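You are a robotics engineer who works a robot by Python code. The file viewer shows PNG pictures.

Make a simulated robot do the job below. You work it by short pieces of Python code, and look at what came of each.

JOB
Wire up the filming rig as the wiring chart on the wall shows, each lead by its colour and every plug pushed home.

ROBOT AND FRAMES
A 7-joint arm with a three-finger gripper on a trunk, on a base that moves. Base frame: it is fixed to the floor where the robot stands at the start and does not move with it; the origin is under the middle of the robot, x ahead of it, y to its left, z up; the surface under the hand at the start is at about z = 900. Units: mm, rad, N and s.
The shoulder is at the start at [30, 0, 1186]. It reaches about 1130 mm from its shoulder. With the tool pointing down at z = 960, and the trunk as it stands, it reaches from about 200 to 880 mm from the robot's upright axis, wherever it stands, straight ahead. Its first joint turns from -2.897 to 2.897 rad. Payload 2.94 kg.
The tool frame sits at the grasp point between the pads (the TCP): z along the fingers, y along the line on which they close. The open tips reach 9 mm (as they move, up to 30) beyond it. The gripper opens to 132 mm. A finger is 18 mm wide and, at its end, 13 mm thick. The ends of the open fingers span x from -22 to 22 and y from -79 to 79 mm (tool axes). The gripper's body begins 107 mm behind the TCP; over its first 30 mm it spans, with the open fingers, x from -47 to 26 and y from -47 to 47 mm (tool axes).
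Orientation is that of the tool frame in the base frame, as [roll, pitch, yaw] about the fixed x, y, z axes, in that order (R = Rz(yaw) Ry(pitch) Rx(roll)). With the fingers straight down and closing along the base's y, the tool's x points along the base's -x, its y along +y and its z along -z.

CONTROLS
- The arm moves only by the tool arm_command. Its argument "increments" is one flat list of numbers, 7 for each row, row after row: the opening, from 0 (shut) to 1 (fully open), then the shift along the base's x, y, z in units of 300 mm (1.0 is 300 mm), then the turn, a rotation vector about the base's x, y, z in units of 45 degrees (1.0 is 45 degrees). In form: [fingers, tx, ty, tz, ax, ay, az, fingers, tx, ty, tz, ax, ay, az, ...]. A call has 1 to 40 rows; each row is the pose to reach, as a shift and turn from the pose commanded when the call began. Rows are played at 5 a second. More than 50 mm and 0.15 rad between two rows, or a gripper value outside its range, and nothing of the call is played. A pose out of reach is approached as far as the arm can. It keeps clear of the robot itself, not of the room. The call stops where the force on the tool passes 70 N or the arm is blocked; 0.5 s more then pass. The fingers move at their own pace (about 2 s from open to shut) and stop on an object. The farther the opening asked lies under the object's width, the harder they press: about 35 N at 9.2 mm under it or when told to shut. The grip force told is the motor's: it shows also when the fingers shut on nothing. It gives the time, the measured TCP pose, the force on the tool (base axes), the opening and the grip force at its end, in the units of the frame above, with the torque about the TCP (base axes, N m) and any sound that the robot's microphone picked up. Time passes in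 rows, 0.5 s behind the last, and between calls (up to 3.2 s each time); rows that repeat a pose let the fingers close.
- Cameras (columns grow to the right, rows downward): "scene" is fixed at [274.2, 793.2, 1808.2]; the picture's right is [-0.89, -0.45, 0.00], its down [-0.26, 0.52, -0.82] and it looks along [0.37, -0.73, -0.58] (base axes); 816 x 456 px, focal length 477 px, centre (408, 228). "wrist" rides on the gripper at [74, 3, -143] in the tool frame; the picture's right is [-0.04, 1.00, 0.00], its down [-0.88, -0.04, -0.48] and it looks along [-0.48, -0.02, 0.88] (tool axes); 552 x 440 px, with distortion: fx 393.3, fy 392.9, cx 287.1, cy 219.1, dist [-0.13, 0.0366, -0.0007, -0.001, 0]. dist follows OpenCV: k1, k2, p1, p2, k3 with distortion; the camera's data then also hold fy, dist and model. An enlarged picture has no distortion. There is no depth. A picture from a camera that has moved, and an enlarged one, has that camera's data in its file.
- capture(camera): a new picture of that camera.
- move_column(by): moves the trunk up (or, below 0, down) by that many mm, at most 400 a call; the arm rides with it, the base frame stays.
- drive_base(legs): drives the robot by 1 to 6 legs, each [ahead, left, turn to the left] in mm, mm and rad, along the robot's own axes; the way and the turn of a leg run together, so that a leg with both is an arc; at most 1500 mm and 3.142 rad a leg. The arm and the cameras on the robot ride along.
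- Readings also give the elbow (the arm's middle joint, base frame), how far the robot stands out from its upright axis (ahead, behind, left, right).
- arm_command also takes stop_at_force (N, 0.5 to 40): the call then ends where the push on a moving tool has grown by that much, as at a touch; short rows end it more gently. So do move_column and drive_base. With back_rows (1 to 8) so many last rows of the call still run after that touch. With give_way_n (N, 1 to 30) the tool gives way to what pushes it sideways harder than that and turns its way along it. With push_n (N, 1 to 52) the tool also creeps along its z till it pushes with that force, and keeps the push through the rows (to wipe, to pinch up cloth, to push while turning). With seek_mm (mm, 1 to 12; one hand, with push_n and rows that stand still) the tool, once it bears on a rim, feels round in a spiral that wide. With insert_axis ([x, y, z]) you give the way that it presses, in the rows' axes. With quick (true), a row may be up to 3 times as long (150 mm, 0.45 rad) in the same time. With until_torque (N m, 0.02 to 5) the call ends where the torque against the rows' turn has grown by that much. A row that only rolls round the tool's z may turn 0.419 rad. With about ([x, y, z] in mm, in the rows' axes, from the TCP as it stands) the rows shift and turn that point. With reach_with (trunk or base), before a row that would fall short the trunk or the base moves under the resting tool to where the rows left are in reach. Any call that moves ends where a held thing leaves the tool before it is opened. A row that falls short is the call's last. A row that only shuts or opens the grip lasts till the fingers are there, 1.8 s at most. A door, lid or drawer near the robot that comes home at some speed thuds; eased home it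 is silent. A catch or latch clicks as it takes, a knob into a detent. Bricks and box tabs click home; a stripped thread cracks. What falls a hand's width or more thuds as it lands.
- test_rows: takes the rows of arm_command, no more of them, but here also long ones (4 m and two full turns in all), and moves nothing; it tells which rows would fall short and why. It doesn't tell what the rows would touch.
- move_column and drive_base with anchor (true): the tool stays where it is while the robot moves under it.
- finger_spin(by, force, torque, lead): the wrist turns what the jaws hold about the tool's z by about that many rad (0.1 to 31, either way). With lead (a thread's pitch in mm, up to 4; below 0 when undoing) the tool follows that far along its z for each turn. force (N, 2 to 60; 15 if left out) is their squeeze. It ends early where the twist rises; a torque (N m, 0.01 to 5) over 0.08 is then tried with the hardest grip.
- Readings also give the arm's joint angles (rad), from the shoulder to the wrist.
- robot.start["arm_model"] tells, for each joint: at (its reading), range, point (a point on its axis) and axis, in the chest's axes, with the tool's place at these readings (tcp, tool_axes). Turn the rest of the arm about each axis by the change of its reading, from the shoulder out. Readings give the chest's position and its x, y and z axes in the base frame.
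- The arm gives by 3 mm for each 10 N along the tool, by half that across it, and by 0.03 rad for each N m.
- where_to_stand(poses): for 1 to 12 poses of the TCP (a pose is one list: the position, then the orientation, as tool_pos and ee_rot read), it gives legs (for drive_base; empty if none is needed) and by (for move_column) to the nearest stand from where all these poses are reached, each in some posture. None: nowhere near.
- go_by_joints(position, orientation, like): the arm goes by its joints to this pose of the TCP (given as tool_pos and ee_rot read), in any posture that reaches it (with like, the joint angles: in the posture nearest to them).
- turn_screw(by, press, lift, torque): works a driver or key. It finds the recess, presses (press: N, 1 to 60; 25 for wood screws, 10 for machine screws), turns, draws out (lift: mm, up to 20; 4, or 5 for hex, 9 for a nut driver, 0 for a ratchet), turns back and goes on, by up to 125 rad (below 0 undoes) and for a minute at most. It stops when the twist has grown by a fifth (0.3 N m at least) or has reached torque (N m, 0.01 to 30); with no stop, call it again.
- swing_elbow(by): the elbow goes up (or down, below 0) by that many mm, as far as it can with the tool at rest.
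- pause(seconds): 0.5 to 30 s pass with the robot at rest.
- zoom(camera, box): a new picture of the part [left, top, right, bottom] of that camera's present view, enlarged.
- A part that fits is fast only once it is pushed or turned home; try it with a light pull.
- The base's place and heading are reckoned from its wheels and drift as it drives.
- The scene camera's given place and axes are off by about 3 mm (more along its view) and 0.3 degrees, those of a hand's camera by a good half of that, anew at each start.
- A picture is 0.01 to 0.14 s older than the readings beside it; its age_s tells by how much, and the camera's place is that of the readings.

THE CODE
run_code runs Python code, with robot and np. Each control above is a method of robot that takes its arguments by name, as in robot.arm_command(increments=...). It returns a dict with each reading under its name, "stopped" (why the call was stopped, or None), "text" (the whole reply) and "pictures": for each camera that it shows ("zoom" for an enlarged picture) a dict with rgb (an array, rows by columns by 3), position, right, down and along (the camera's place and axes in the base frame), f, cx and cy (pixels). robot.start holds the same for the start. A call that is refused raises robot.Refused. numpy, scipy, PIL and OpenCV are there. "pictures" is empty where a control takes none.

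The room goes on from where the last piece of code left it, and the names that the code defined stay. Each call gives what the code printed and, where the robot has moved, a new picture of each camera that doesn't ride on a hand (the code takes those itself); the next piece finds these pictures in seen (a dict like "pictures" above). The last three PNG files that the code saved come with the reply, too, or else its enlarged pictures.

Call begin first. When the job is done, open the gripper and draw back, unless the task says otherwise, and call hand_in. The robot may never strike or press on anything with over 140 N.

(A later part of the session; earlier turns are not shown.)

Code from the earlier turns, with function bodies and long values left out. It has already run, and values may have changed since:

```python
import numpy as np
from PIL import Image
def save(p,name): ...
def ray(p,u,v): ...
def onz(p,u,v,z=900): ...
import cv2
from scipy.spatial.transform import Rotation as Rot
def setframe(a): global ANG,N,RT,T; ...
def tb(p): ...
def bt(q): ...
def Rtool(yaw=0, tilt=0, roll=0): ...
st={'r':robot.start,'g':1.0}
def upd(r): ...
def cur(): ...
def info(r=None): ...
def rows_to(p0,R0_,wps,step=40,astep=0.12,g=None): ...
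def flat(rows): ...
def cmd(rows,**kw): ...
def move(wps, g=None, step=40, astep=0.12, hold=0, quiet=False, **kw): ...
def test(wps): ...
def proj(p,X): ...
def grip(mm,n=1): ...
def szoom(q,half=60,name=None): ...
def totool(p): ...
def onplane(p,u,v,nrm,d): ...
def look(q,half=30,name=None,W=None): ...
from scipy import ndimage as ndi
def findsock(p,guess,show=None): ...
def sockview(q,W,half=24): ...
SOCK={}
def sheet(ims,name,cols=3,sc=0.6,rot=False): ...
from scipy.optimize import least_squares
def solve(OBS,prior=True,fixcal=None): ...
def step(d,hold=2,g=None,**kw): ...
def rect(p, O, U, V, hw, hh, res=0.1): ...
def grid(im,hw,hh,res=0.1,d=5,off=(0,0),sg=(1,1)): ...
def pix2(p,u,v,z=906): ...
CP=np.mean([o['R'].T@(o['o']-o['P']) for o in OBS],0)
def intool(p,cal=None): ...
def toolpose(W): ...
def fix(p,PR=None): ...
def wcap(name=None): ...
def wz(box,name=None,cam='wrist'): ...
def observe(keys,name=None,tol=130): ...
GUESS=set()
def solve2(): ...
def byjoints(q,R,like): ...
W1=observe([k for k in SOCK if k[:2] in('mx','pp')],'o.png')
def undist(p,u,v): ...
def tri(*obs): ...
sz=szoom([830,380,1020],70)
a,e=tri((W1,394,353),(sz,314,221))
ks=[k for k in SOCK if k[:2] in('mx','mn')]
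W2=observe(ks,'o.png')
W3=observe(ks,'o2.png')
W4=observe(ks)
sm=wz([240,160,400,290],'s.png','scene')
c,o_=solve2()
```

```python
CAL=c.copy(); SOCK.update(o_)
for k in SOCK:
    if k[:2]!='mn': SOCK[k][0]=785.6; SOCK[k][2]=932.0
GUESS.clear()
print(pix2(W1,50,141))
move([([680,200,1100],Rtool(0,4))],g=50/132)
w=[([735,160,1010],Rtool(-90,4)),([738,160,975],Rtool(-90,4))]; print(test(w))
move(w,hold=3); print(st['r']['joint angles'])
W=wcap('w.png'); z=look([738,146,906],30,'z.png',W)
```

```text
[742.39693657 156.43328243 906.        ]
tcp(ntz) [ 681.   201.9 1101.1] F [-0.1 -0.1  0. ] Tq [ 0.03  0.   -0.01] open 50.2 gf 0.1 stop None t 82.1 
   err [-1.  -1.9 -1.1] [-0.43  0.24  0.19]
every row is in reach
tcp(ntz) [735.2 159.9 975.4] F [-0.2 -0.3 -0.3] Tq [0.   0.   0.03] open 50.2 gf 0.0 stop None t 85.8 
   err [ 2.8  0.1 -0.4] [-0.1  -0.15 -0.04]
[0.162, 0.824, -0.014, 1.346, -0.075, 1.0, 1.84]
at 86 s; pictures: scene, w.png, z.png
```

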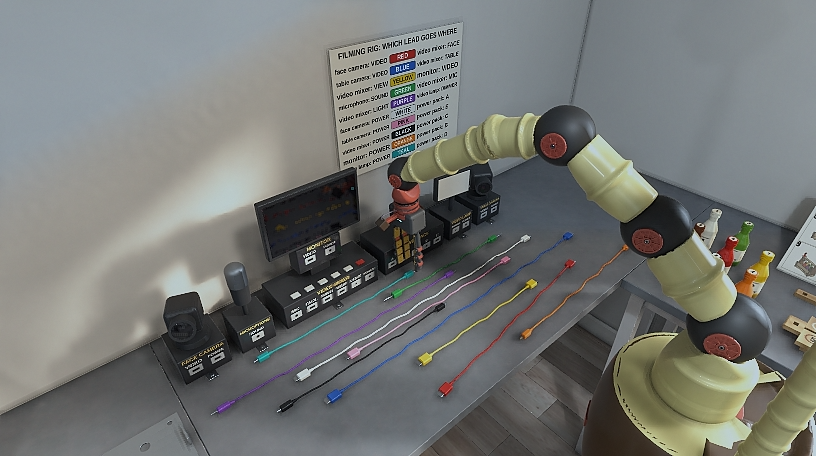

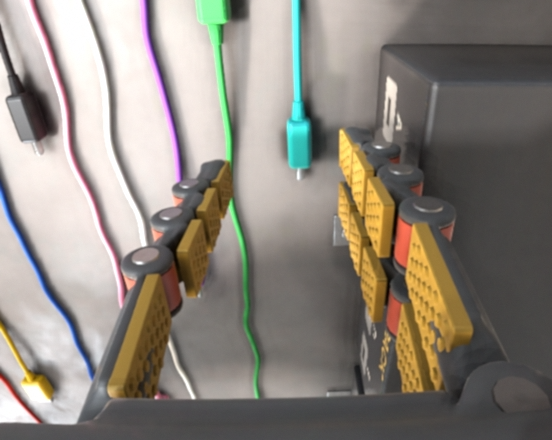

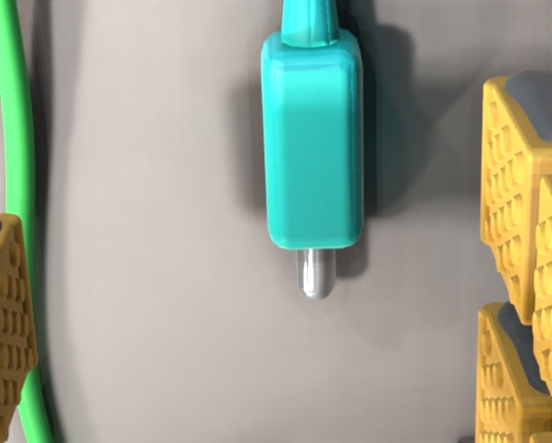

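```python
from scipy.spatial import ConvexHull
def sph(n=6):
    a=np.linspace(0,np.pi/2,n); return np.array([[np.cos(e)*np.cos(b),np.cos(e)*np.sin(b),np.sin(e)] for e in a for b in a])
SP=sph(5)
def bodypts(L,w,h,r):
    out=[]
    for sx in(1,-1):
        for sy in(1,-1):
            for sz_ in(1,-1):
                s=np.array([sx,sy,sz_]); out.append(s*(np.array([L/2-r,w/2-r,h/2-r])+r*SP)+[-L/2,0,0])
    return np.vstack(out)
def tippts(sp):
    Lt=sp['Lt']
    if 'd' in sp:
        a=np.linspace(0,2*np.pi,24,endpoint=False); c_=np.c_[0*a,np.cos(a),np.sin(a)]; r=sp['d']/2; ch=min(1.2,r*.5)
        return np.vstack([c_*r,c_*r+[Lt-1.5,0,0],c_*(r-ch)+[Lt,0,0]])
    a,b=sp['tw']/2,sp['th']/2
    return np.array([[x,sy*(a-e),sz_*(b-e)] for x,e in((0,0),(Lt-1.5,0),(Lt,0.6)) for sy in(1,-1) for sz_ in(1,-1)])
def pR(y,pi=0,ro=0): # plug axes in table frame; yaw, pitch (tip up +), roll (deg)
    return Rot.from_euler('ZYX',[y,-pi,ro],degrees=True).as_matrix()
def pw(pose,X): # plug -> base
    return (RT@(pose[:3,None]+pR(*pose[3:6])@np.atleast_2d(X).T)).T
def hullsamples(p,pose,V,dstep=6):
    uv=proj(p,pw(pose,V)); h=ConvexHull(uv).vertices; out=[]
    per=[np.linalg.norm(uv[h[(i+1)%len(h)]]-uv[h[i]]) for i in range(len(h))]; cs=np.r_[0,np.cumsum(per)]
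    for s in np.arange(0,cs[-1],dstep):
        i=np.searchsorted(cs,s,'right')-1; f=(s-cs[i])/per[i]; a,b=h[i],h[(i+1)%len(h)]
        e=(uv[b]-uv[a])/per[i]; out.append((a,b,f,*(uv[a]*(1-f)+uv[b]*f),e[1],-e[0]))
    return np.array(out)
COL=dict(teal=(20,190,185),green=(60,175,70),purple=(150,60,200),pink=(255,160,200),blue=(55,110,220),yellow=(235,220,70),red=(215,45,40),orange=(240,130,40))
def score(p,col):
    im=ndi.gaussian_filter(np.asarray(p['rgb']).astype(float),(0.8,0.8,0)); L=im.mean(2)
    if col=='white': return np.log(L+20)
    if col=='black': return -np.log(L+10)
    c_=np.array(COL[col],float); d=c_-c_.mean(); d/=np.linalg.norm(d)
    ch=im-L[...,None]; a=ch@d; perp=np.linalg.norm(ch-a[...,None]*d,axis=2)
    return (a-0.7*perp)/(L+40)
def edges(p,sc,H,rng):
    s=np.arange(-rng,rng+.01,0.5)
    u=H[:,3,None]+H[:,5,None]*s; v=H[:,4,None]+H[:,6,None]*s
    pr=ndi.map_coordinates(sc,[v,u],order=1,mode='nearest'); g=-np.gradient(ndi.gaussian_filter1d(pr,1.5,axis=1),axis=1)
    j=np.argmax(g*np.exp(-0.5*(s/(rng*0.9))**2),1); gm=g[np.arange(len(j)),j]
    ok=(j>0)&(j<len(s)-1)&(H[:,3]>3)&(H[:,3]<sc.shape[1]-4)&(H[:,4]>3)&(H[:,4]<sc.shape[0]-4)
    return H[:,3:5]+H[:,5:7]*s[j][:,None],gm,ok
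def fitplug(views,col,sp,pose,free=(0,1,3),dims=(),rngs=(3,1.5,0.8,0.6),mask=None,prior=None,verbose=True):
    pose=np.array(pose,float); sp=dict(sp); scs=[score(p,col) for p in views]; pose0=pose.copy()
    for rg in rngs:
        V=bodypts(sp['L'],sp['w'],sp['h'],sp['r']); data=[]
        for p,sc in zip(views,scs):
            k=p['f']/((pw(pose,[-14,0,0])[0]-p['position'])@p['along'])
            H=hullsamples(p,pose,V,max(2,0.6*k)); E,gm,ok=edges(p,sc,H,max(2.5,rg*k))
            Xm=V[H[:,0].astype(int)]*(1-H[:,2,None])+V[H[:,1].astype(int)]*H[:,2,None]
            if mask is not None: ok&=mask(Xm)
            ok&=gm>0.25*np.percentile(gm[ok],70)
            data.append((p,H[ok],E[ok],k))
        def res(x):
            ps=pose.copy(); ps[list(free)]=x[:len(free)]; s2=dict(sp)
            for n_,v_ in zip(dims,x[len(free):]): s2[n_]=v_
            V=bodypts(s2['L'],s2['w'],s2['h'],s2['r']) if dims else Vc; out=[]
            for p,H,E,k in data:
                X=V[H[:,0].astype(int)]*(1-H[:,2,None])+V[H[:,1].astype(int)]*H[:,2,None]
                out.append(((proj(p,pw(ps,X))-E)*H[:,5:7]).sum(1)/k)
            if prior is not None: out.append(np.array([(ps[i]-pose0[i])/s_*0.1 for i,s_ in prior.items()]))
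            return np.concatenate(out)
        Vc=V
        s=least_squares(res,np.r_[pose[list(free)],[sp[n_] for n_ in dims]],loss='cauchy',f_scale=max(0.12,rg/4),diff_step=None)
        pose[list(free)]=s.x[:len(free)]
        for n_,v_ in zip(dims,s.x[len(free):]): sp[n_]=v_
    if verbose: print('fit',pose.round(2),{n_:round(sp[n_],2) for n_ in dims},'med',np.median(abs(s.fun)).round(3),'inl',(abs(s.fun)<0.25).sum(),'/',len(s.fun))
    return pose,sp
def overlay(p,sp,pose,im=None):
    im=np.array(p['rgb']).astype(np.uint8).copy() if im is None else im
    for V,cl in((bodypts(sp['L'],sp['w'],sp['h'],sp['r']),(255,0,255)),(tippts(sp),(255,40,0))):
        for h in hullsamples(p,pose,V,7): cv2.circle(im,(int(round(h[3])),int(round(h[4]))),1,cl,-1)
    return im
zA=look([741,156,906],24,None,W)
move(([700,156,975],Rtool(0,25)),hold=3,g=80/132)
zB=look([741,156,906],24)
BAR=dict(L=28,w=13,h=12,r=2.5,Lt=9.5,d=5.5)
ps,sp=fitplug([zA,zB],'teal',BAR,[741,143,906,-90,0,0],free=(0,1,2,3),dims=('L','w','h','r'),rngs=(4,3,1.5,0.8,0.6,0.6))
sheet([overlay(zA,sp,ps),overlay(zB,sp,ps)],'a.png',2,1)
```

```text
tcp(ntz) [701.3 156.6 974.5] F [-0.5 -0.1 -0.1] Tq [-0.01  0.01  0.01] open 79.6 gf 0.0 stop None t 90.1 
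   err [-1.3 -0.6  0.5] [ 0.19  0.44 -0.09]
fit [743.03 144.83 906.91 -89.96   0.     0.  ] {'L': np.float64(28.16), 'w': np.float64(12.29), 'h': np.float64(13.4), 'r': np.float64(2.98)} med 0.04 inl 233 / 244
at 90 s; pictures: scene, a.png
```

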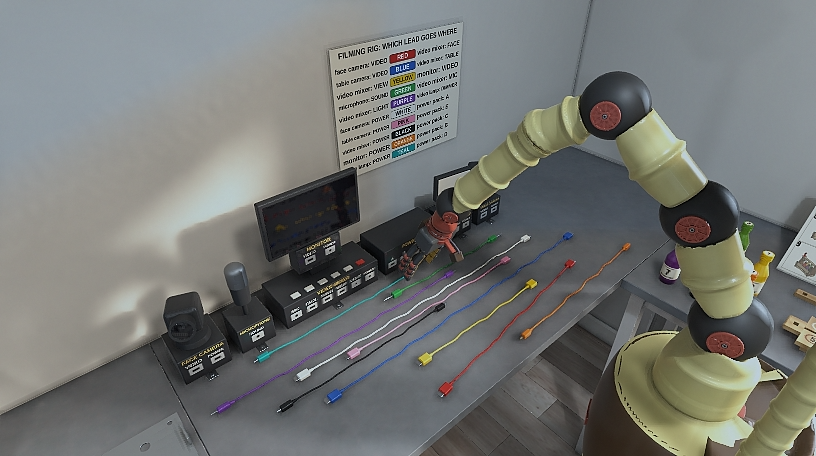

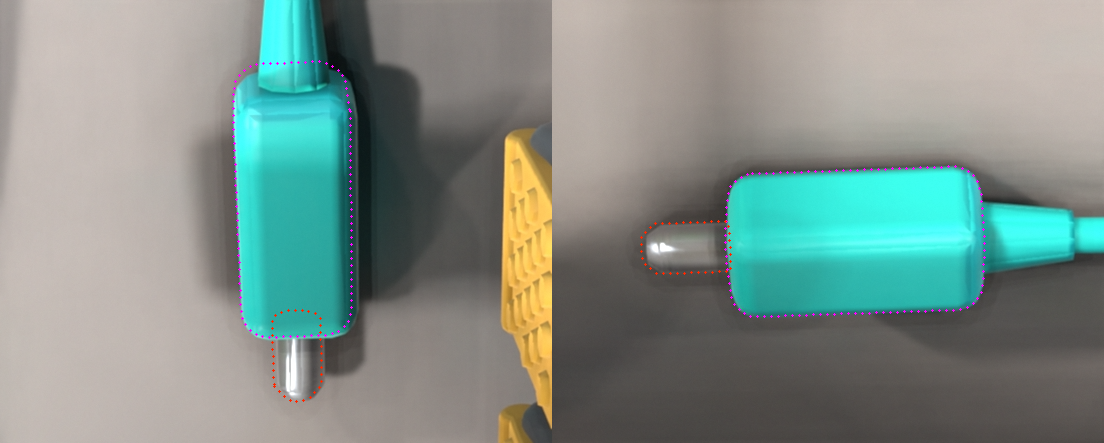

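```python
BAR=dict(L=28,w=13,h=13,r=2.9,Lt=9,d=5.5)
TILT=4; FWD=25.5
def score(p,col):
    im=ndi.gaussian_filter(np.asarray(p['rgb']).astype(float),(0.8,0.8,0)); L=im.mean(2)
    if col=='white': return np.log(L+20)
    if col=='black': return -np.log(L+10)
    c_=np.array(COL[col],float); d=c_-c_.mean(); d/=np.linalg.norm(d)
    ch=im-L[...,None]; a=ch@d; perp=np.linalg.norm(ch-a[...,None]*d,axis=2)
    return np.sqrt(np.clip((a-0.5*perp)/(L+25),0,None)+0.03)*1.0+ (a-0.5*perp)/300
def dirv(y): return np.array([np.cos(np.radians(y)),np.sin(np.radians(y)),0])
def graspz(tilt): t=np.radians(tilt); return 900+22*abs(np.sin(t))+29.6*np.cos(t)
def grasppose(ps,h,tilt=None,fwd=None):
    tilt=TILT if tilt is None else tilt; fwd=FWD if fwd is None else fwd
    q=ps[:3]-fwd*dirv(ps[3]); q[2]=graspz(tilt)+h; return q,Rtool(ps[3],tilt)
def plugcentre(ps): return tb(pw(ps,[-10,0,0])[0])
def seeplug(col,sp,ps,rngs=(4,2.5,1.2,0.7,0.6),half=26,**kw):
    z=look(plugcentre(ps),half); ps2,_=fitplug([z],col,sp,ps,rngs=rngs,**kw); return ps2,z
def intoolpose(ps,z):
    return z['R'].T@(bt(ps[:3])-z['P']), z['R'].T@RT@pR(*ps[3:6])
def rel(ps,z):
    d=ps[:3]-tb(z['P']); xa=-tb(z['R'][:,0]); yaw=np.degrees(np.arctan2(xa[1],xa[0]))
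    return np.array([d@dirv(yaw),d@dirv(yaw+90),d[2],(ps[3]-yaw+180)%360-180])
def slow(d,ds=2,hold=0,**kw):
    d=bt(d); k=max(1,int(np.ceil(np.linalg.norm(d)/ds)))
    rows=[[st['g'],*(d*i/k/300),0,0,0] for i in range(1,k+1)]
    return cmd(rows+[rows[-1]]*hold,**kw)
ps=np.array([743,144.8,906.5,-90,0,0])
move([grasppose(ps,50)],g=28/132,hold=2,quiet=True)
move([grasppose(ps,22)],hold=3)
ps,z=seeplug('teal',BAR,ps); print(rel(ps,z).round(2))
Image.fromarray(overlay(z,BAR,ps)).save('a.png')
```

```text
tcp(ntz) [741.4 171.5 952.1] F [ 0.1  0.6 -0.6] Tq [ 0.01  0.03 -0.03] open 28.4 gf 0.1 stop None t 94.5 
   err [ 1.6 -1.2  1. ] [-0.1   0.09 -0.35]
fit [743.21 145.41 906.5  -89.8    0.     0.  ] {} med 0.075 inl 117 / 117
[ 25.78   0.56 -45.51  -0.13]
at 95 s; pictures: scene, a.png
```

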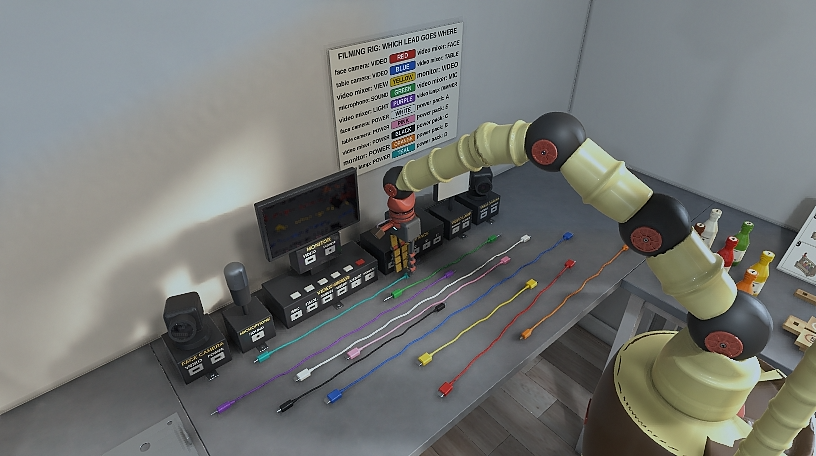

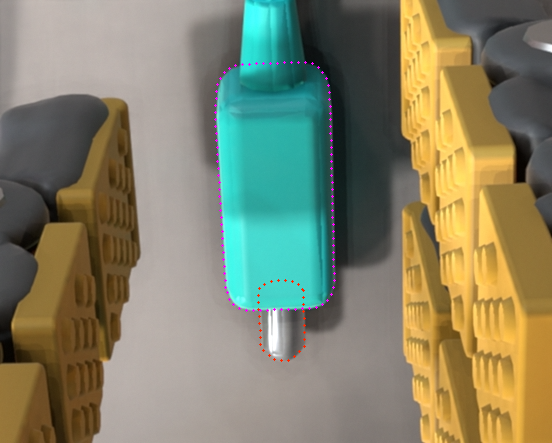

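```python
step([0,0,-16],hold=0); r=slow([0,0,-9],ds=1.5,stop_at_force=2.5); info()
ps,z=seeplug('teal',BAR,ps); print(rel(ps,z).round(2)); i1=overlay(z,BAR,ps)
r=grip(0,3)
ps,z=seeplug('teal',BAR,ps); print(rel(ps,z).round(2)); i2=overlay(z,BAR,ps)
sheet([i1,i2],'a.png',2,1); print(r['text'])
```

```text
tcp(ntz) [744.  170.8 930.7] F [-0.6  0.4  0.5] Tq [ 0.01  0.01 -0.03] open 28.4 gf 0.0 stop stopped in row 6: the force on the tool changed by as much as was asked; the commanded pose now lies on the row's line, as far along as the tool got t 97.4 
fit [743.64 144.59 906.5  -89.88   0.     0.  ] {} med 0.053 inl 118 / 118
[ 26.2   -0.24 -24.56  -0.08]
tcp(ntz) [742.7 171.4 930.4] F [0.6 0.1 0.7] Tq [-0.04  0.02 -0.03] open 12.9 gf 34.8 stop None t 98.7 
fit [742.41 143.85 906.5  -90.5    0.     0.  ] {} med 0.07 inl 90 / 118
[ 27.15  -0.23 -24.38  -0.82]
clock: 98.7
tool_pos: [751.9, -125.1, 930.4]
ee_rot: [3.142, 0.066, 1.185]
wrist_force: [0.6, -0.1, 0.7]
mean force: [-0.04, -0.21, 0.36]
ft_torque: [-0.03, 0.03, -0.03]
opening: 12.9
finger_force: 34.8
joint angles: [0.15, 0.859, 0.075, 1.278, -0.079, 0.941, 1.854]
elbow: [402.3, -55.5, 1416.3]
joints allow a turn about the tool's z of: [1.047, -4.887]
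trunk travel left (down, up): [-236.0, 304.0]
robot x, y, heading: [-1.7, 4.1, -0.001]
stands out: [814.0, 270.0, 270.0, 270.0]
chest position: [8.9, 0.0, 1172.1]
chest axes: [[1.0, 0.0, -0.0065], [0.0, 1.0, 0.0], [0.0065, 0.0, 1.0]]
at 99 s; pictures: scene, a.png
```

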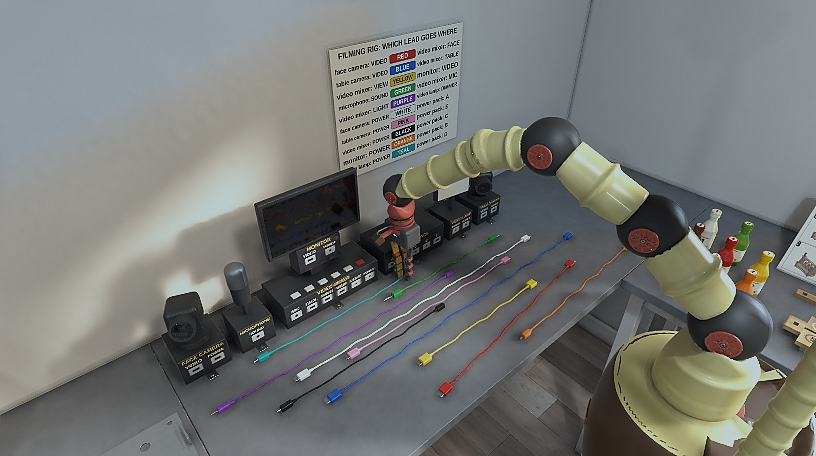

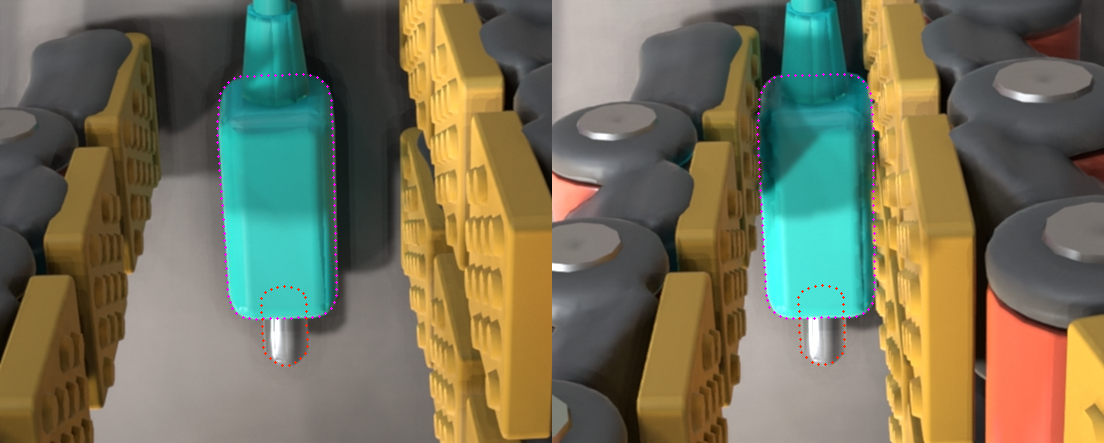

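```python
HELD={}
def sethold(col,sp,ps,z):
    Pt,Rt=intoolpose(ps,z); HELD.update(col=col,sp=sp,Pt=Pt,Rt=Rt)
def heldpose(P,R):
    M=RT.T@R@HELD['Rt']; y,pi_,ro=Rot.from_matrix(M).as_euler('ZYX',degrees=True)
    return np.r_[tb(P+R@HELD['Pt']),y,-pi_,ro]
def toolfor(q,yaw=0,pitch=0,roll=0):
    R=RT@pR(yaw,pitch,roll)@HELD['Rt'].T; return np.asarray(q,float)-tb(R@HELD['Pt']),R
def seeheld(free=(0,1,3),half=26,update=True,rngs=(2,1,0.6,0.5),**kw):
    W=wcap(); ps=heldpose(W['P'],W['R']); z=look(tb(pw(ps,[-2,0,0])[0]),half,None,W); ps=heldpose(z['P'],z['R'])
    ps2,_=fitplug([z],HELD['col'],HELD['sp'],ps,free=free,rngs=rngs,**kw)
    print('   shift in hand',(ps2-ps).round(2))
    if update: sethold(HELD['col'],HELD['sp'],ps2,z)
    return ps2,z
print(fitplug([z],'teal',BAR,ps,free=(0,1,2,3),rngs=(1,.5,.5))[0])
sethold('teal',BAR,ps,z)
step([0,0,50],hold=2); info()
ps,z=seeheld(update=False); i1=overlay(z,BAR,ps)
s=SOCK['lpP']
w=[([725,60,990],Rtool(-80,4)),([715,-90,985],Rtool(-30,4)),toolfor(s+[-9-25,0,0])]
print(test(w)); move(w,step=25,astep=0.1,hold=3)
ps,z=seeheld(update=False); i2=overlay(z,BAR,ps)
sheet([i1,i2],'a.png',2,1); wcap('w.png'); szoom(s+[-20,0,0],45,'s.png');
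```

```text
fit [742.4  143.33 905.68 -90.38   0.     0.  ] {} med 0.086 inl 97 / 118
[742.39590224 143.32871205 905.68327038 -90.37903377   0.
   0.        ]
tcp(ntz) [743.5 170.6 982. ] F [ 0.   0.2 -0.2] Tq [ 0.01 -0.01 -0.02] open 12.9 gf 35.0 stop None t 100.0 
fit [ 7.4385e+02  1.4307e+02  9.5764e+02 -8.9870e+01  2.0000e-02  8.0000e-02] {} med 0.087 inl 77 / 93
   shift in hand [0.08 0.01 0.   0.62 0.   0.  ]
every row is in reach
tcp(ntz) [ 723.  -119.6  954.7] F [-1.3  1.2  0.3] Tq [-0.01  0.02  0.01] open 12.9 gf 35.1 stop None t 105.4 
   err [ 1.4 -0.2  1.7] [-0.21  0.08  0.22]
fit [ 7.5043e+02 -1.1914e+02  9.3026e+02 -9.1000e-01  3.0000e-02  2.1000e-01] {} med 0.076 inl 105 / 118
   shift in hand [-0.07 -0.14  0.   -0.66  0.    0.  ]
at 105 s; pictures: scene, a.png, w.png, s.png
```

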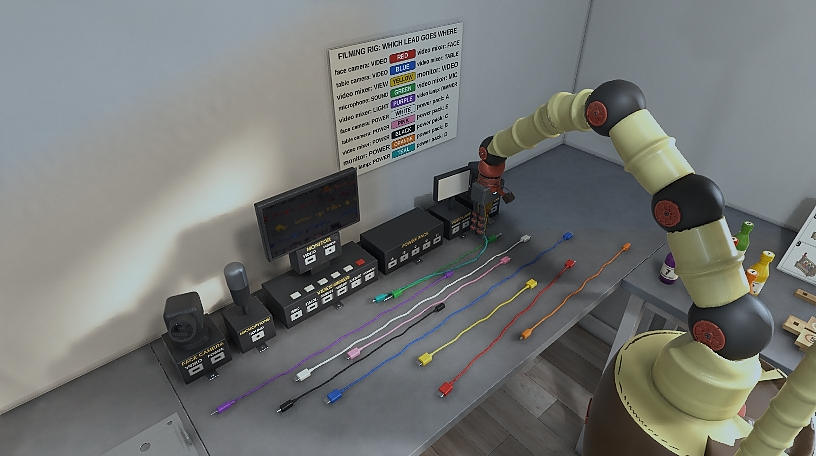

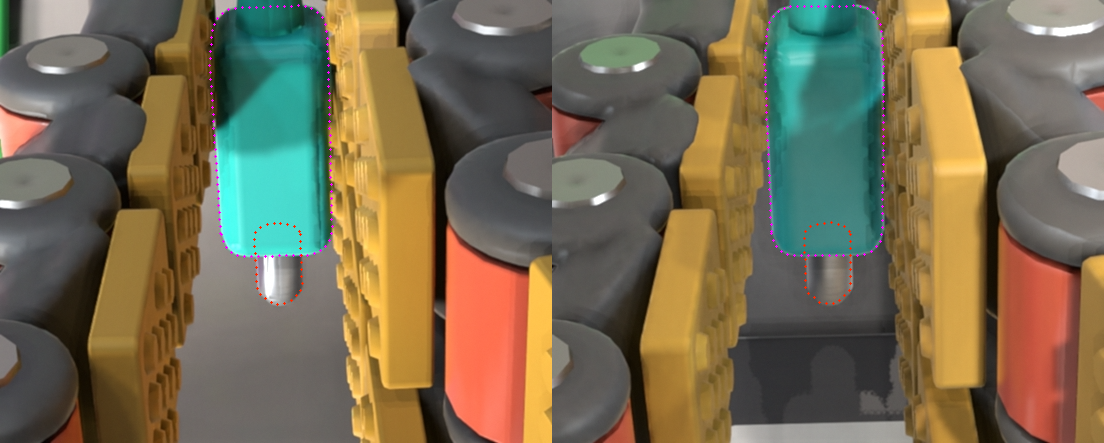

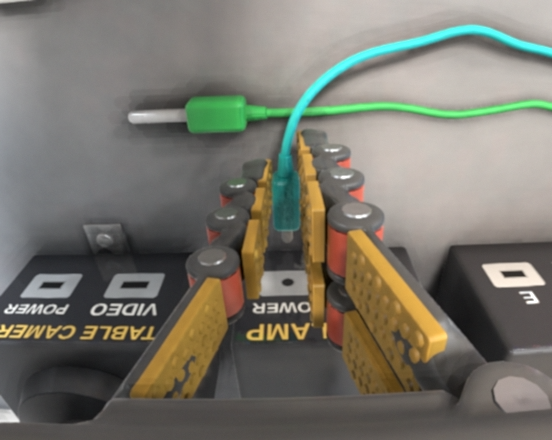

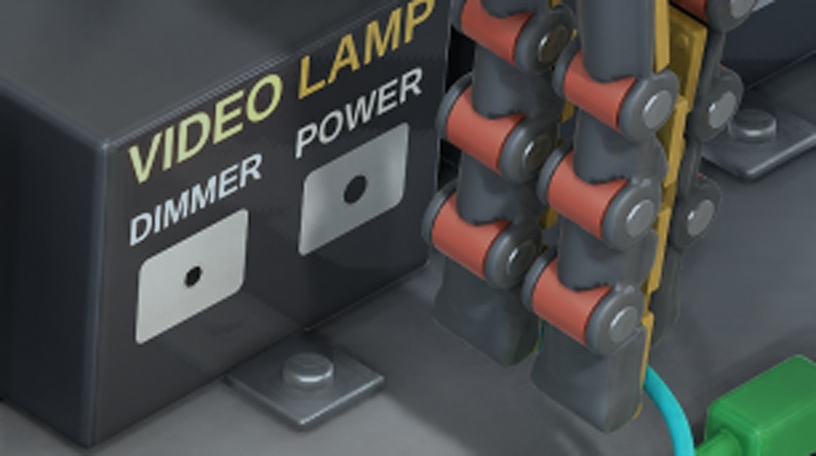

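```python
HOLE=dict(tcP=(13.2,5.7),tcV=(15.2,5.7),lpP=6.7,lpD=4.7,ppE=(13.2,5.7),ppD=6.7,ppC=6.7,ppB=6.7,ppA=(13.2,5.7),mxP=6.7,mxL=4.7,mxV=(15.2,5.7),mxT=(15.2,5.7),mxF=(15.2,5.7),mxM=7.55,mnP=6.7,mnV=(15.2,5.7),mcS=7.55,fcP=(13.2,5.7),fcV=(15.2,5.7))
FULL=set()
def template(k,res=0.1,m=1.6):
    h=HOLE[k]; w_,h_=(h,h) if np.isscalar(h) else h
    nx=int(round((w_/2+m)/res)); ny=int(round((h_/2+m)/res))
    A,B=np.meshgrid((np.arange(-nx,nx)+.5)*res,(np.arange(-ny,ny)+.5)*res)
    d=np.hypot(A,B)-h/2 if np.isscalar(h) else np.maximum(abs(A)-w_/2,abs(B)-h_/2)
    return np.clip(d/0.25+.5,0,1).astype(np.float32)
def seehole(k,W,search=6,off=np.zeros(3)):
    s=SOCK[k]+off; u,v=proj(W,bt(s))
    if not(14<u<538 and 14<v<390) or (bt(s)-W['position'])@W['along']<50: return None
    z=look(s,20,None,W); Tm=template(k); hw=Tm.shape[1]/20+search; hh=Tm.shape[0]/20+search
    im=rect(z,s,[0,-1,0],[0,0,-1],hw,hh); g=im.min(2).astype(np.float32)
    m=cv2.matchTemplate(g,Tm,cv2.TM_CCOEFF_NORMED); j,i=np.unravel_index(m.argmax(),m.shape)
    if not(0<j<m.shape[0]-1 and 0<i<m.shape[1]-1): return dict(k=k,q=0,im=im)
    di=0.5*(m[j,i-1]-m[j,i+1])/(m[j,i-1]-2*m[j,i]+m[j,i+1]); dj=0.5*(m[j-1,i]-m[j+1,i])/(m[j-1,i]-2*m[j,i]+m[j+1,i])
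    a=(i+di+Tm.shape[1]/2)*0.1-hw; b=(j+dj+Tm.shape[0]/2)*0.1-hh
    X=s+[0,-a,-b]; d=bt(X)-z['position']; dt=z['R'].T@d/np.linalg.norm(d)
    cv2.drawMarker(im,(int((a+hw)*10),int((b+hh)*10)),(255,0,0),cv2.MARKER_CROSS,20,1)
    return dict(k=k,q=float(m.max()),X=X,dt=dt,im=im,z=z)
def locate(target,keys=None,W=None,qmin=0.88,verbose=True,search=6,sp_=0.6):
    W=W or wcap(); keys=keys or [k for k in SOCK if k not in FULL and abs(SOCK[k][1]-SOCK[target][1])<190]
    obs=[seehole(k,W,search) for k in keys]; obs=[o for o in obs if o]
    if verbose: print('   holes',[(o['k'],round(o['q'],2)) for o in obs])
    good=[o for o in obs if o['q']>qmin]; P,R=W['P'],W['R']
    def res(x):
        R2=Rot.from_rotvec(x[3:]).as_matrix()@R; o0=P+x[:3]+R2@(CP+CAL[:3])
        out=[np.cross(bt(SOCK[o['k']])-o0,R2@o['dt'])/(0.05 if o['k']==target else 0.12 if o['k'][:2]==target[:2] else 0.3) for o in good]
        return np.concatenate(out+[x[:3]/sp_,x[3:]/0.002])
    s=least_squares(res,np.zeros(6),x_scale=[1,1,1,.003,.003,.003]); x=s.x
    if verbose: print('   corr',tb(x[:3]).round(2),np.degrees(tb(x[3:])).round(2),'chi',round(2*s.cost,1))
    return P+x[:3],Rot.from_rotvec(x[3:]).as_matrix()@R,obs,target in [o['k'] for o in good]
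def tiperr(k,**kw):
    P,R,obs,ok=locate(k,**kw); ps=heldpose(P,R); tip=tb(pw(ps,[HELD['sp']['Lt'],0,0])[0]); e=tip-SOCK[k]
    print('tip-socket',e.round(2),'yaw,pitch,roll',ps[3:].round(2),'seen' if ok else 'TARGET NOT SEEN'); return e,ps,obs
ps,z=seeheld()
e,ps,obs=tiperr('lpP')
step([-12-e[0],-e[1],-e[2]],hold=3)
e,ps,obs=tiperr('lpP')
sheet([o['im'] for o in obs],'a.png',5,1)
```

```text
fit [ 7.5043e+02 -1.1914e+02  9.3026e+02 -8.9000e-01  3.0000e-02  2.1000e-01] {} med 0.082 inl 106 / 118
   shift in hand [-0.08 -0.14  0.   -0.64  0.    0.  ]
   holes [('tcP', 0.99), ('tcV', 0.99), ('lpP', 0.97), ('lpD', 0.44), ('ppE', 0.99)]
   corr [-0.03 -0.03 -0.37] [-0.02  0.01 -0.01] chi 0.7
tip-socket [-26.21   0.32  -2.11] yaw,pitch,roll [-0.9   0.01  0.18] seen
   holes [('tcP', 0.99), ('tcV', 0.99), ('lpP', 0.96), ('lpD', 0.39), ('ppE', 0.99)]
   corr [-0.01  0.27 -0.09] [-0.    0.   -0.03] chi 0.6
tip-socket [-12.81   0.4   -0.52] yaw,pitch,roll [-0.89  0.05  0.19] seen
at 106 s; pictures: scene, a.png
```

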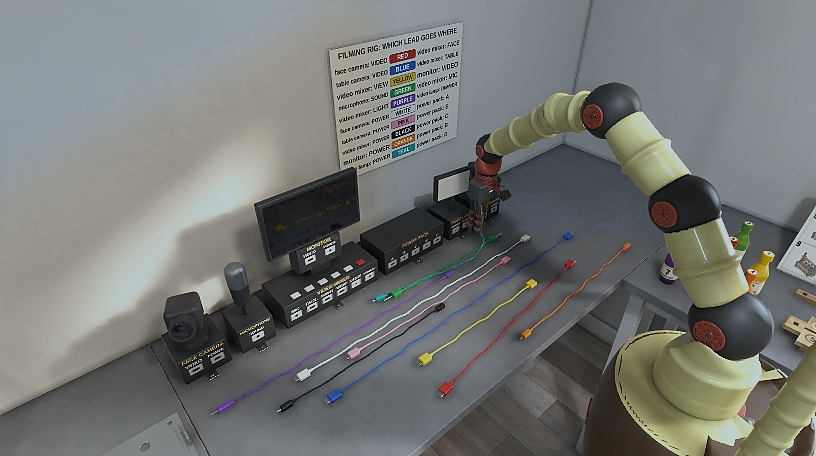

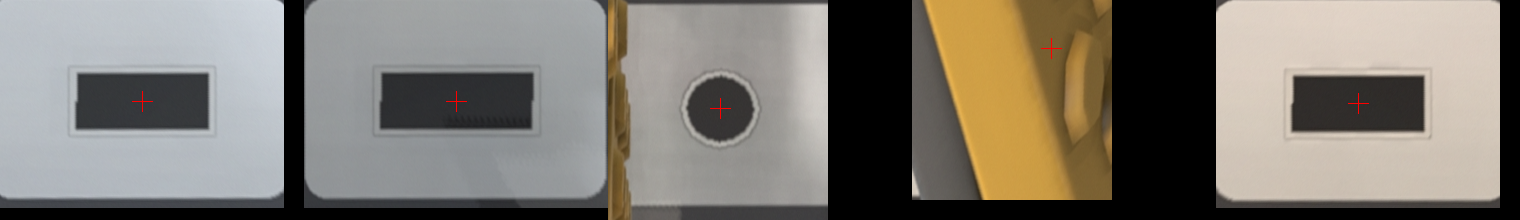

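```python
step([-5-e[0],-e[1],-e[2]],hold=3)
e,ps,obs=tiperr('lpP')
r=slow([-e[0]+9,0,0],ds=1,stop_at_force=6,hold=2); info(); print(r['text'][-400:])
ps,z=seeheld(update=False); e,ps2,obs=tiperr('lpP')
Image.fromarray(overlay(z,BAR,ps)).save('a.png')
```

```text
holes [('tcP', 0.99), ('tcV', 0.98), ('lpP', 0.94), ('lpD', 0), ('ppE', 0.99)]
   corr [-0.01  0.46 -0.78] [ 0.02  0.02 -0.04] chi 3.2
tip-socket [-5.26  0.06  1.43] yaw,pitch,roll [-0.88  0.06  0.16] seen
tcp(ntz) [ 754.1 -119.1  957. ] F [-2.4 -0.1  0.9] Tq [0.01 0.01 0.  ] open 12.9 gf 35.1 stop stopped in row 12: the force on the tool changed by as much as was asked; the commanded pose now lies on the row's line, as far along as the tool got t 110.3 
 -2.793]
trunk travel left (down, up): [-236.0, 304.0]
robot x, y, heading: [-1.7, 4.1, -0.001]
stands out: [701.0, 270.0, 270.0, 456.0]
chest position: [5.3, -3.6, 1170.5]
chest axes: [[1.0, 0.0, -0.0049], [0.0, 1.0, 0.0021], [0.0049, -0.0021, 1.0]]
stopped in row 12: the force on the tool changed by as much as was asked; the commanded pose now lies on the row's line, as far along as the tool got
fit [ 7.8065e+02 -1.1958e+02  9.3215e+02 -1.7000e+00 -4.6000e-01  1.4000e-01] {} med 0.076 inl 99 / 119
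   shift in hand [-0.35 -0.27  0.   -0.84  0.    0.  ]
   holes [('tcP', 0.99), ('tcV', 0.98), ('lpP', 0), ('lpD', 0.45), ('ppE', 0.99)]
   corr [-0.01 -0.15 -0.16] [ 0.03  0.   -0.05] chi 0.6
tip-socket [ 4.38  0.02 -0.08] yaw,pitch,roll [-0.91 -0.46  0.17] TARGET NOT SEEN
at 110 s; pictures: scene, a.png
```

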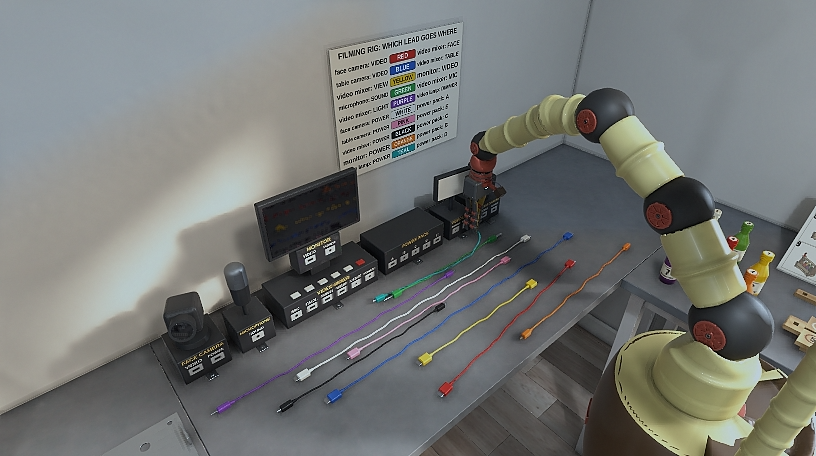

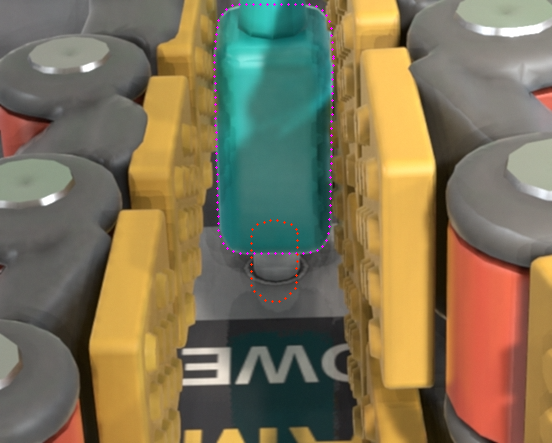

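```python
def tail(r): 
    return [l for l in r['text'].split('\n') if not l.startswith(('clock','tool_pos','ee_rot','wrist_force','ft_torque','opening','finger_force','joint','elbow','trunk','robot x','stands','chest'))]
r=slow([10,0,0],ds=0.7,stop_at_force=18,hold=2); info(); print(tail(r))
ps,z=seeheld(update=False); e,ps2,obs=tiperr('lpP')
Image.fromarray(overlay(z,BAR,ps)).save('a.png')
```

```text
tcp(ntz) [ 759.5 -119.6  956. ] F [-9.  -1.6 -0.3] Tq [-0.04  0.21 -0.1 ] open 12.9 gf 35.3 stop None t 113.8 
['mean force: [-9.22, 2.82, -0.34]', 'heard: snap']
fit [ 7.8612e+02 -1.2015e+02  9.3223e+02 -1.7800e+00 -4.7000e-01  3.1000e-01] {} med 0.094 inl 99 / 118
   shift in hand [-0.46 -0.26  0.   -0.81  0.    0.  ]
   holes [('tcP', 0.99), ('tcV', 0.98), ('lpP', 0.64), ('lpD', 0), ('ppE', 0.99)]
   corr [-0.24  0.19 -0.39] [0.01 0.01 0.  ] chi 0.8
tip-socket [ 9.73 -0.21 -0.24] yaw,pitch,roll [-0.97 -0.48  0.32] TARGET NOT SEEN
at 114 s; pictures: scene, a.png
```

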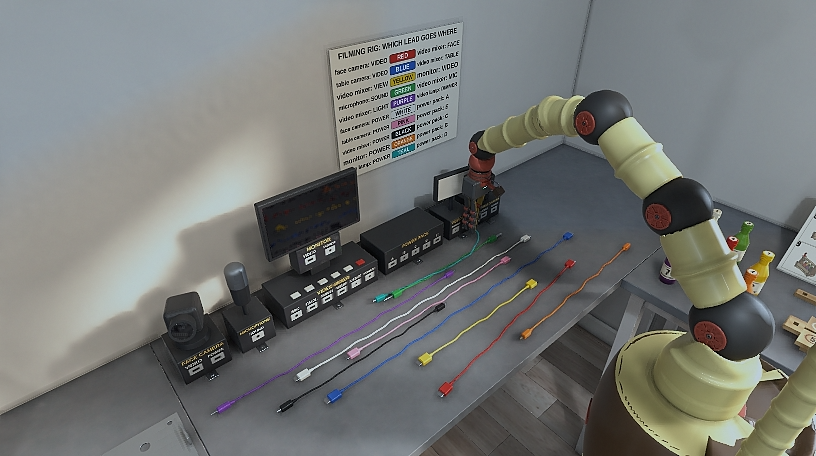

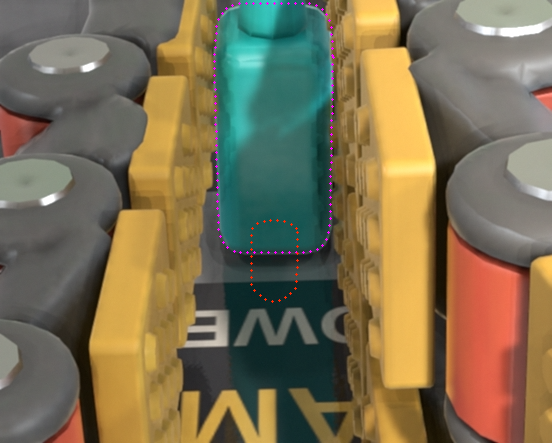

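```python
def mf(r):
    return tb(r.get('mean force',r['wrist_force']))
r=slow([2,0,0],ds=1,hold=4); print(mf(r).round(1),tail(r)); e,_,_=tiperr('lpP',verbose=False)
r=slow([-6,0,0],ds=1.5,hold=4); print(mf(r).round(1),tail(r)); e,_,_=tiperr('lpP',verbose=False)
r=slow([-2,0,0],ds=1,hold=4); print(mf(r).round(1),tail(r)); e,_,_=tiperr('lpP',verbose=False)
ps,z=seeheld(update=False)
```

```text
[-15.5  -0.1   1.8] ['mean force: [-14.35, 5.77, 1.76]']
tip-socket [ 9.78 -0.07 -0.38] yaw,pitch,roll [-0.84 -0.73  0.32] TARGET NOT SEEN
[ 0.5 -0.3 -2.1] ['mean force: [0.33, -0.46, -2.09]']
tip-socket [ 9.8  -0.28 -0.25] yaw,pitch,roll [-0.9   0.09  0.32] TARGET NOT SEEN
[ 7.1 -0.2 -4. ] ['mean force: [6.49, -2.87, -4.05]']
tip-socket [ 9.83 -0.2  -0.3 ] yaw,pitch,roll [-0.89  0.32  0.28] TARGET NOT SEEN
fit [ 7.8593e+02 -1.2033e+02  9.3145e+02 -1.5800e+00  3.2000e-01  2.3000e-01] {} med 0.094 inl 99 / 118
   shift in hand [-0.46 -0.22  0.   -0.72  0.    0.  ]
at 118 s; pictures: scene, 365_zoom.png, 366_zoom.png, 368_zoom.png
```

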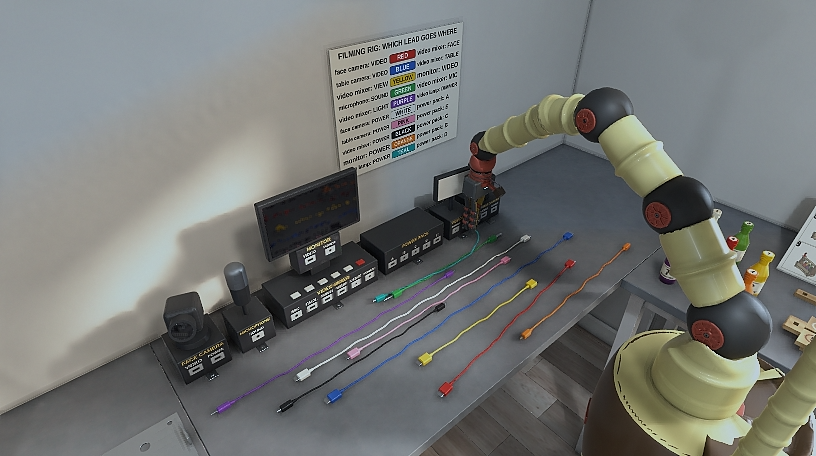

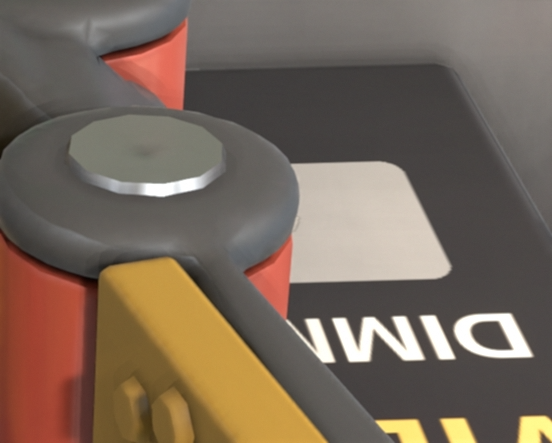

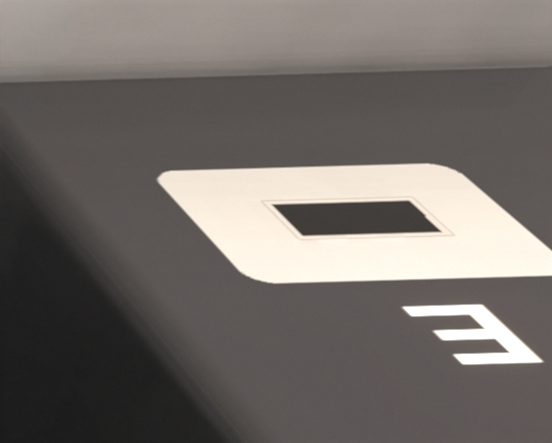

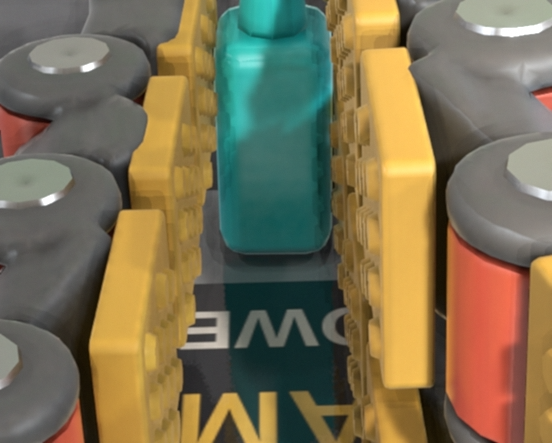

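```python
r=slow([2,0,0],ds=1,hold=2); print(mf(r).round(1))
def release(k,up=60):
    grip(HELD['sp']['w']+10,2)
    step([-5,0,6],hold=0); step([-10,0,up],hold=1); FULL.add(k)
release('lpP')
a=szoom(SOCK['lpP']+[-20,0,0],45)
move([([720,100,1030],Rtool(20,4)),([690,270,1000],Rtool(90,4))],g=50/132,hold=3); print(st['r']['joint angles'])
W=wcap(); sheet([a,W],'a.png',2,0.9)
```

```text
[ 4.2  0.2 -3.4]
tcp(ntz) [ 759.1 -119.6  955.6] F [-0.7 -1.   1.1] Tq [-0.02  0.    0.01] open 22.7 gf 0.0 stop None t 120.8 
tcp(ntz) [690.6 272.4 998.3] F [-0.7  0.5  0.2] Tq [-0.01 -0.01  0.02] open 49.5 gf 0.1 stop None t 128.6 
   err [-0.6 -2.4  1.7] [ 0.16  0.09 -0.02]
[0.042, 0.672, 0.157, 1.335, 0.077, 0.948, -1.267]
at 129 s; pictures: scene, a.png
```

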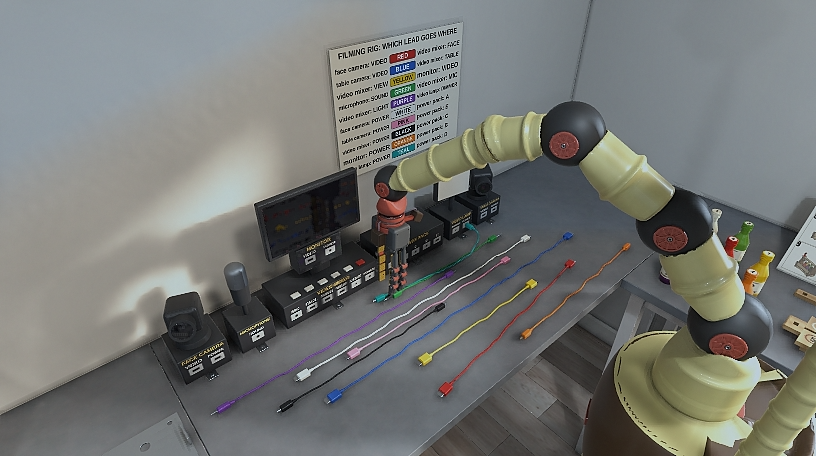

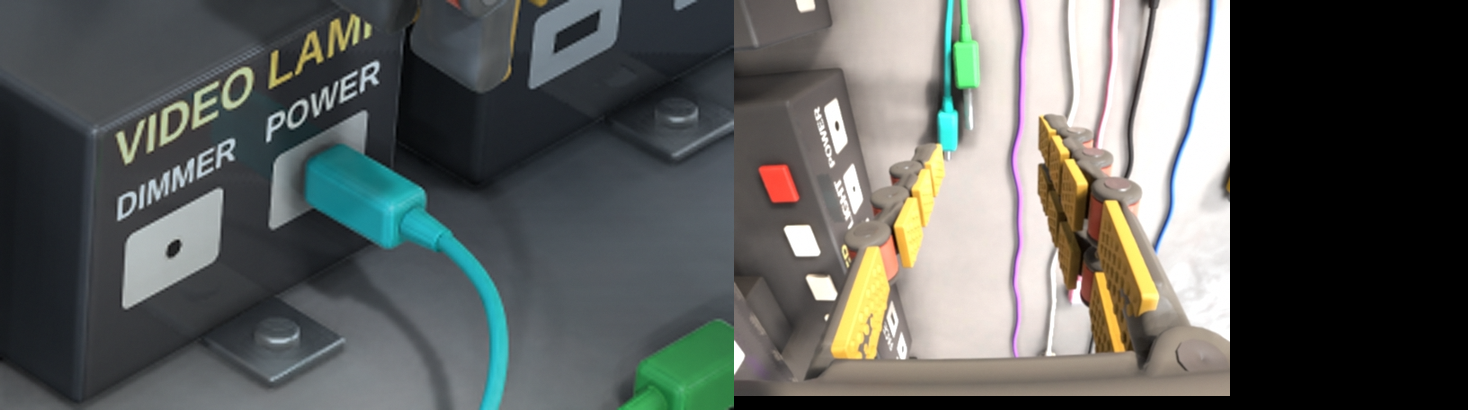

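```python
print(pix2(W,(948-734)/.9,130/.9),pix2(W,(967-734)/.9,62/.9))
move(([712,255,975],Rtool(90,4)),hold=3)
z1=look([708,272,906],42)
pt,_=fitplug([z1],'teal',BAR,[715,303,906.5,90,0,0],rngs=(6,4,2,1,.6))
JK6=dict(L=28,w=15,h=15,r=2.9,Lt=30,d=6.35)
pg,spg=fitplug([z1],'green',JK6,[702,257,907.5,90,0,0],rngs=(6,4,2,1,.6,.6),dims=('w','h'))
i1=overlay(z1,spg,pg,overlay(z1,BAR,pt))
move([([712,280,1000],Rtool(0,4)),([714,310,975],Rtool(-90,4))],hold=3)
z2=look([708,272,906],42)
pt2,_=fitplug([z2],'teal',BAR,pt,rngs=(3,2,1,.6))
pg2,spg2=fitplug([z2],'green',JK6,pg,rngs=(3,2,1,.6,.6),dims=('w','h'))
i2=overlay(z2,spg2,pg2,overlay(z2,BAR,pt2))
sheet([i1,i2],'a.png',2,1)
```

```text
[719.87904649 281.23571681 906.        ] [703.27586493 235.82174304 906.        ]
tcp(ntz) [713.  252.6 973.9] F [ 0.2  0.5 -0.3] Tq [-0.02 -0.03 -0.02] open 49.5 gf 0.1 stop None t 129.9 
   err [-1.   2.4  1.1] [-0.01 -0.21  0.01]
fit [721.59 295.34 906.5   84.47   0.     0.  ] {} med 0.08 inl 119 / 119
fit [704.44 245.63 907.5   89.3    0.     0.  ] {'w': np.float64(14.31), 'h': np.float64(-32.91)} med 0.009 inl 97 / 98
tcp(ntz) [713.  312.  975.3] F [-0.7  0.6 -0.5] Tq [-0.01  0.02  0.03] open 49.5 gf 0.0 stop None t 136.1 
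   err [ 1.  -2.  -0.3] [ 0.41 -0.02 -0.05]
fit [722.14 295.67 906.5   84.18   0.     0.  ] {} med 0.049 inl 107 / 113
fit [704.71 248.84 907.5   88.48   0.     0.  ] {'w': np.float64(15.88), 'h': np.float64(7.55)} med 0.038 inl 87 / 95
at 136 s; pictures: scene, a.png
```

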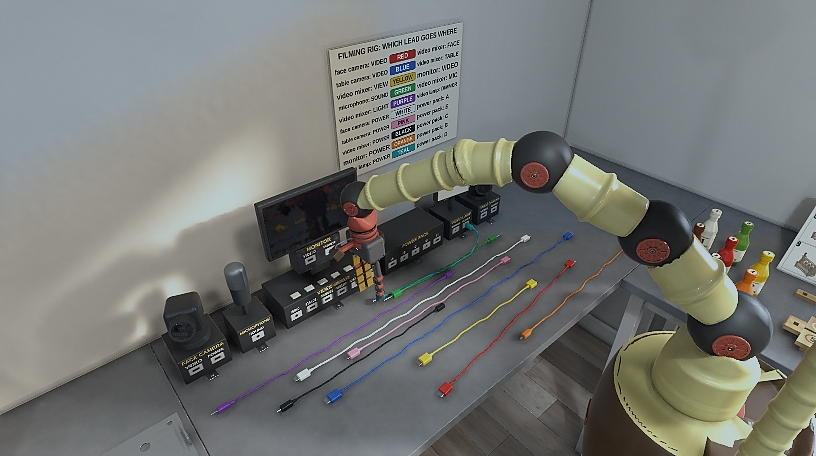

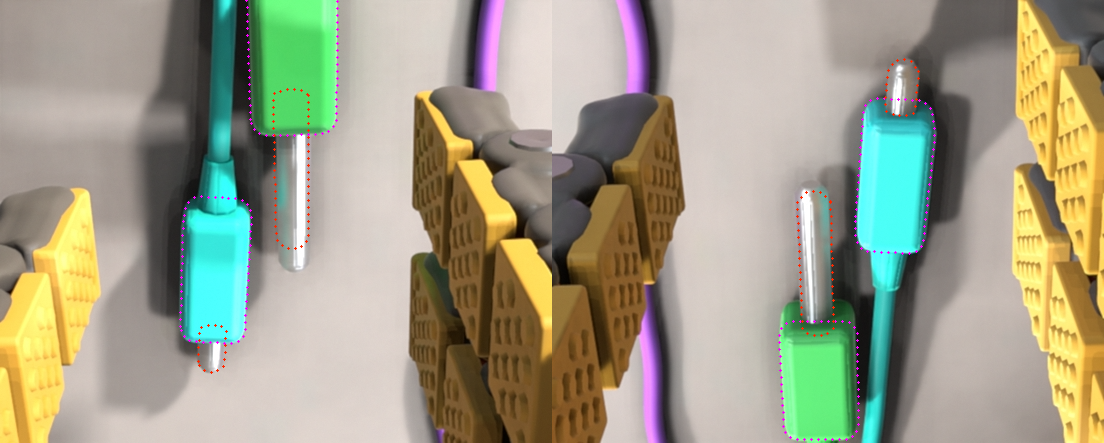

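```python
pg,spg=fitplug([z1,z2],'green',JK6,[704.5,250,907.5,89,0,0],rngs=(3,2,1,.6,.6),dims=('w','h'),free=(0,1,2,3))
pt=(pt+pt2)/2
q=pt[:3]-3.5*dirv(pt[3]); Rg=Rtool(pt[3]-180,0)
move(([q[0],q[1],952],Rg),g=24/132,hold=4)
pt3,z=seeplug('teal',BAR,pt); rr=rel(pt3,z); print(rr.round(2))
d=(rr[0]-3.5)*dirv(pt[3]-180)+rr[1]*dirv(pt[3]-90)
step(d+[0,0,-15],hold=1); r=slow([0,0,-10],ds=1.5,stop_at_force=2.5); info()
pt3,z=seeplug('teal',BAR,pt); rr=rel(pt3,z); print(rr.round(2))
Image.fromarray(overlay(z,BAR,pt3)).save('a.png')
```

```text
fit [704.31 251.32 907.05  89.51   0.     0.  ] {'w': np.float64(15.07), 'h': np.float64(15.23)} med 0.071 inl 191 / 209
tcp(ntz) [721.8 290.1 952. ] F [ 0.5  0.  -0.5] Tq [-0.01  0.02  0.01] open 23.7 gf 0.1 stop None t 137.7 
   err [-0.3  2.   0. ] [-0.48 -0.22 -0.12]
fit [722.34 295.65 906.5   84.34   0.     0.  ] {} med 0.088 inl 89 / 113
[-6.4200e+00  4.0000e-02 -4.6180e+01  1.7992e+02]
tcp(ntz) [722.4 299.5 929.2] F [-0.8  1.3  0.2] Tq [0.03 0.01 0.01] open 23.7 gf 0.0 stop stopped in row 7: the force on the tool changed by as much as was asked; the commanded pose now lies on the row's line, as far along as the tool got t 140.8 
fit [722.57 295.03 906.5   84.53   0.     0.  ] {} med 0.06 inl 96 / 112
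[ 3.3300e+00 -1.1000e-01 -2.3400e+01 -1.7991e+02]
at 141 s; pictures: scene, a.png
```

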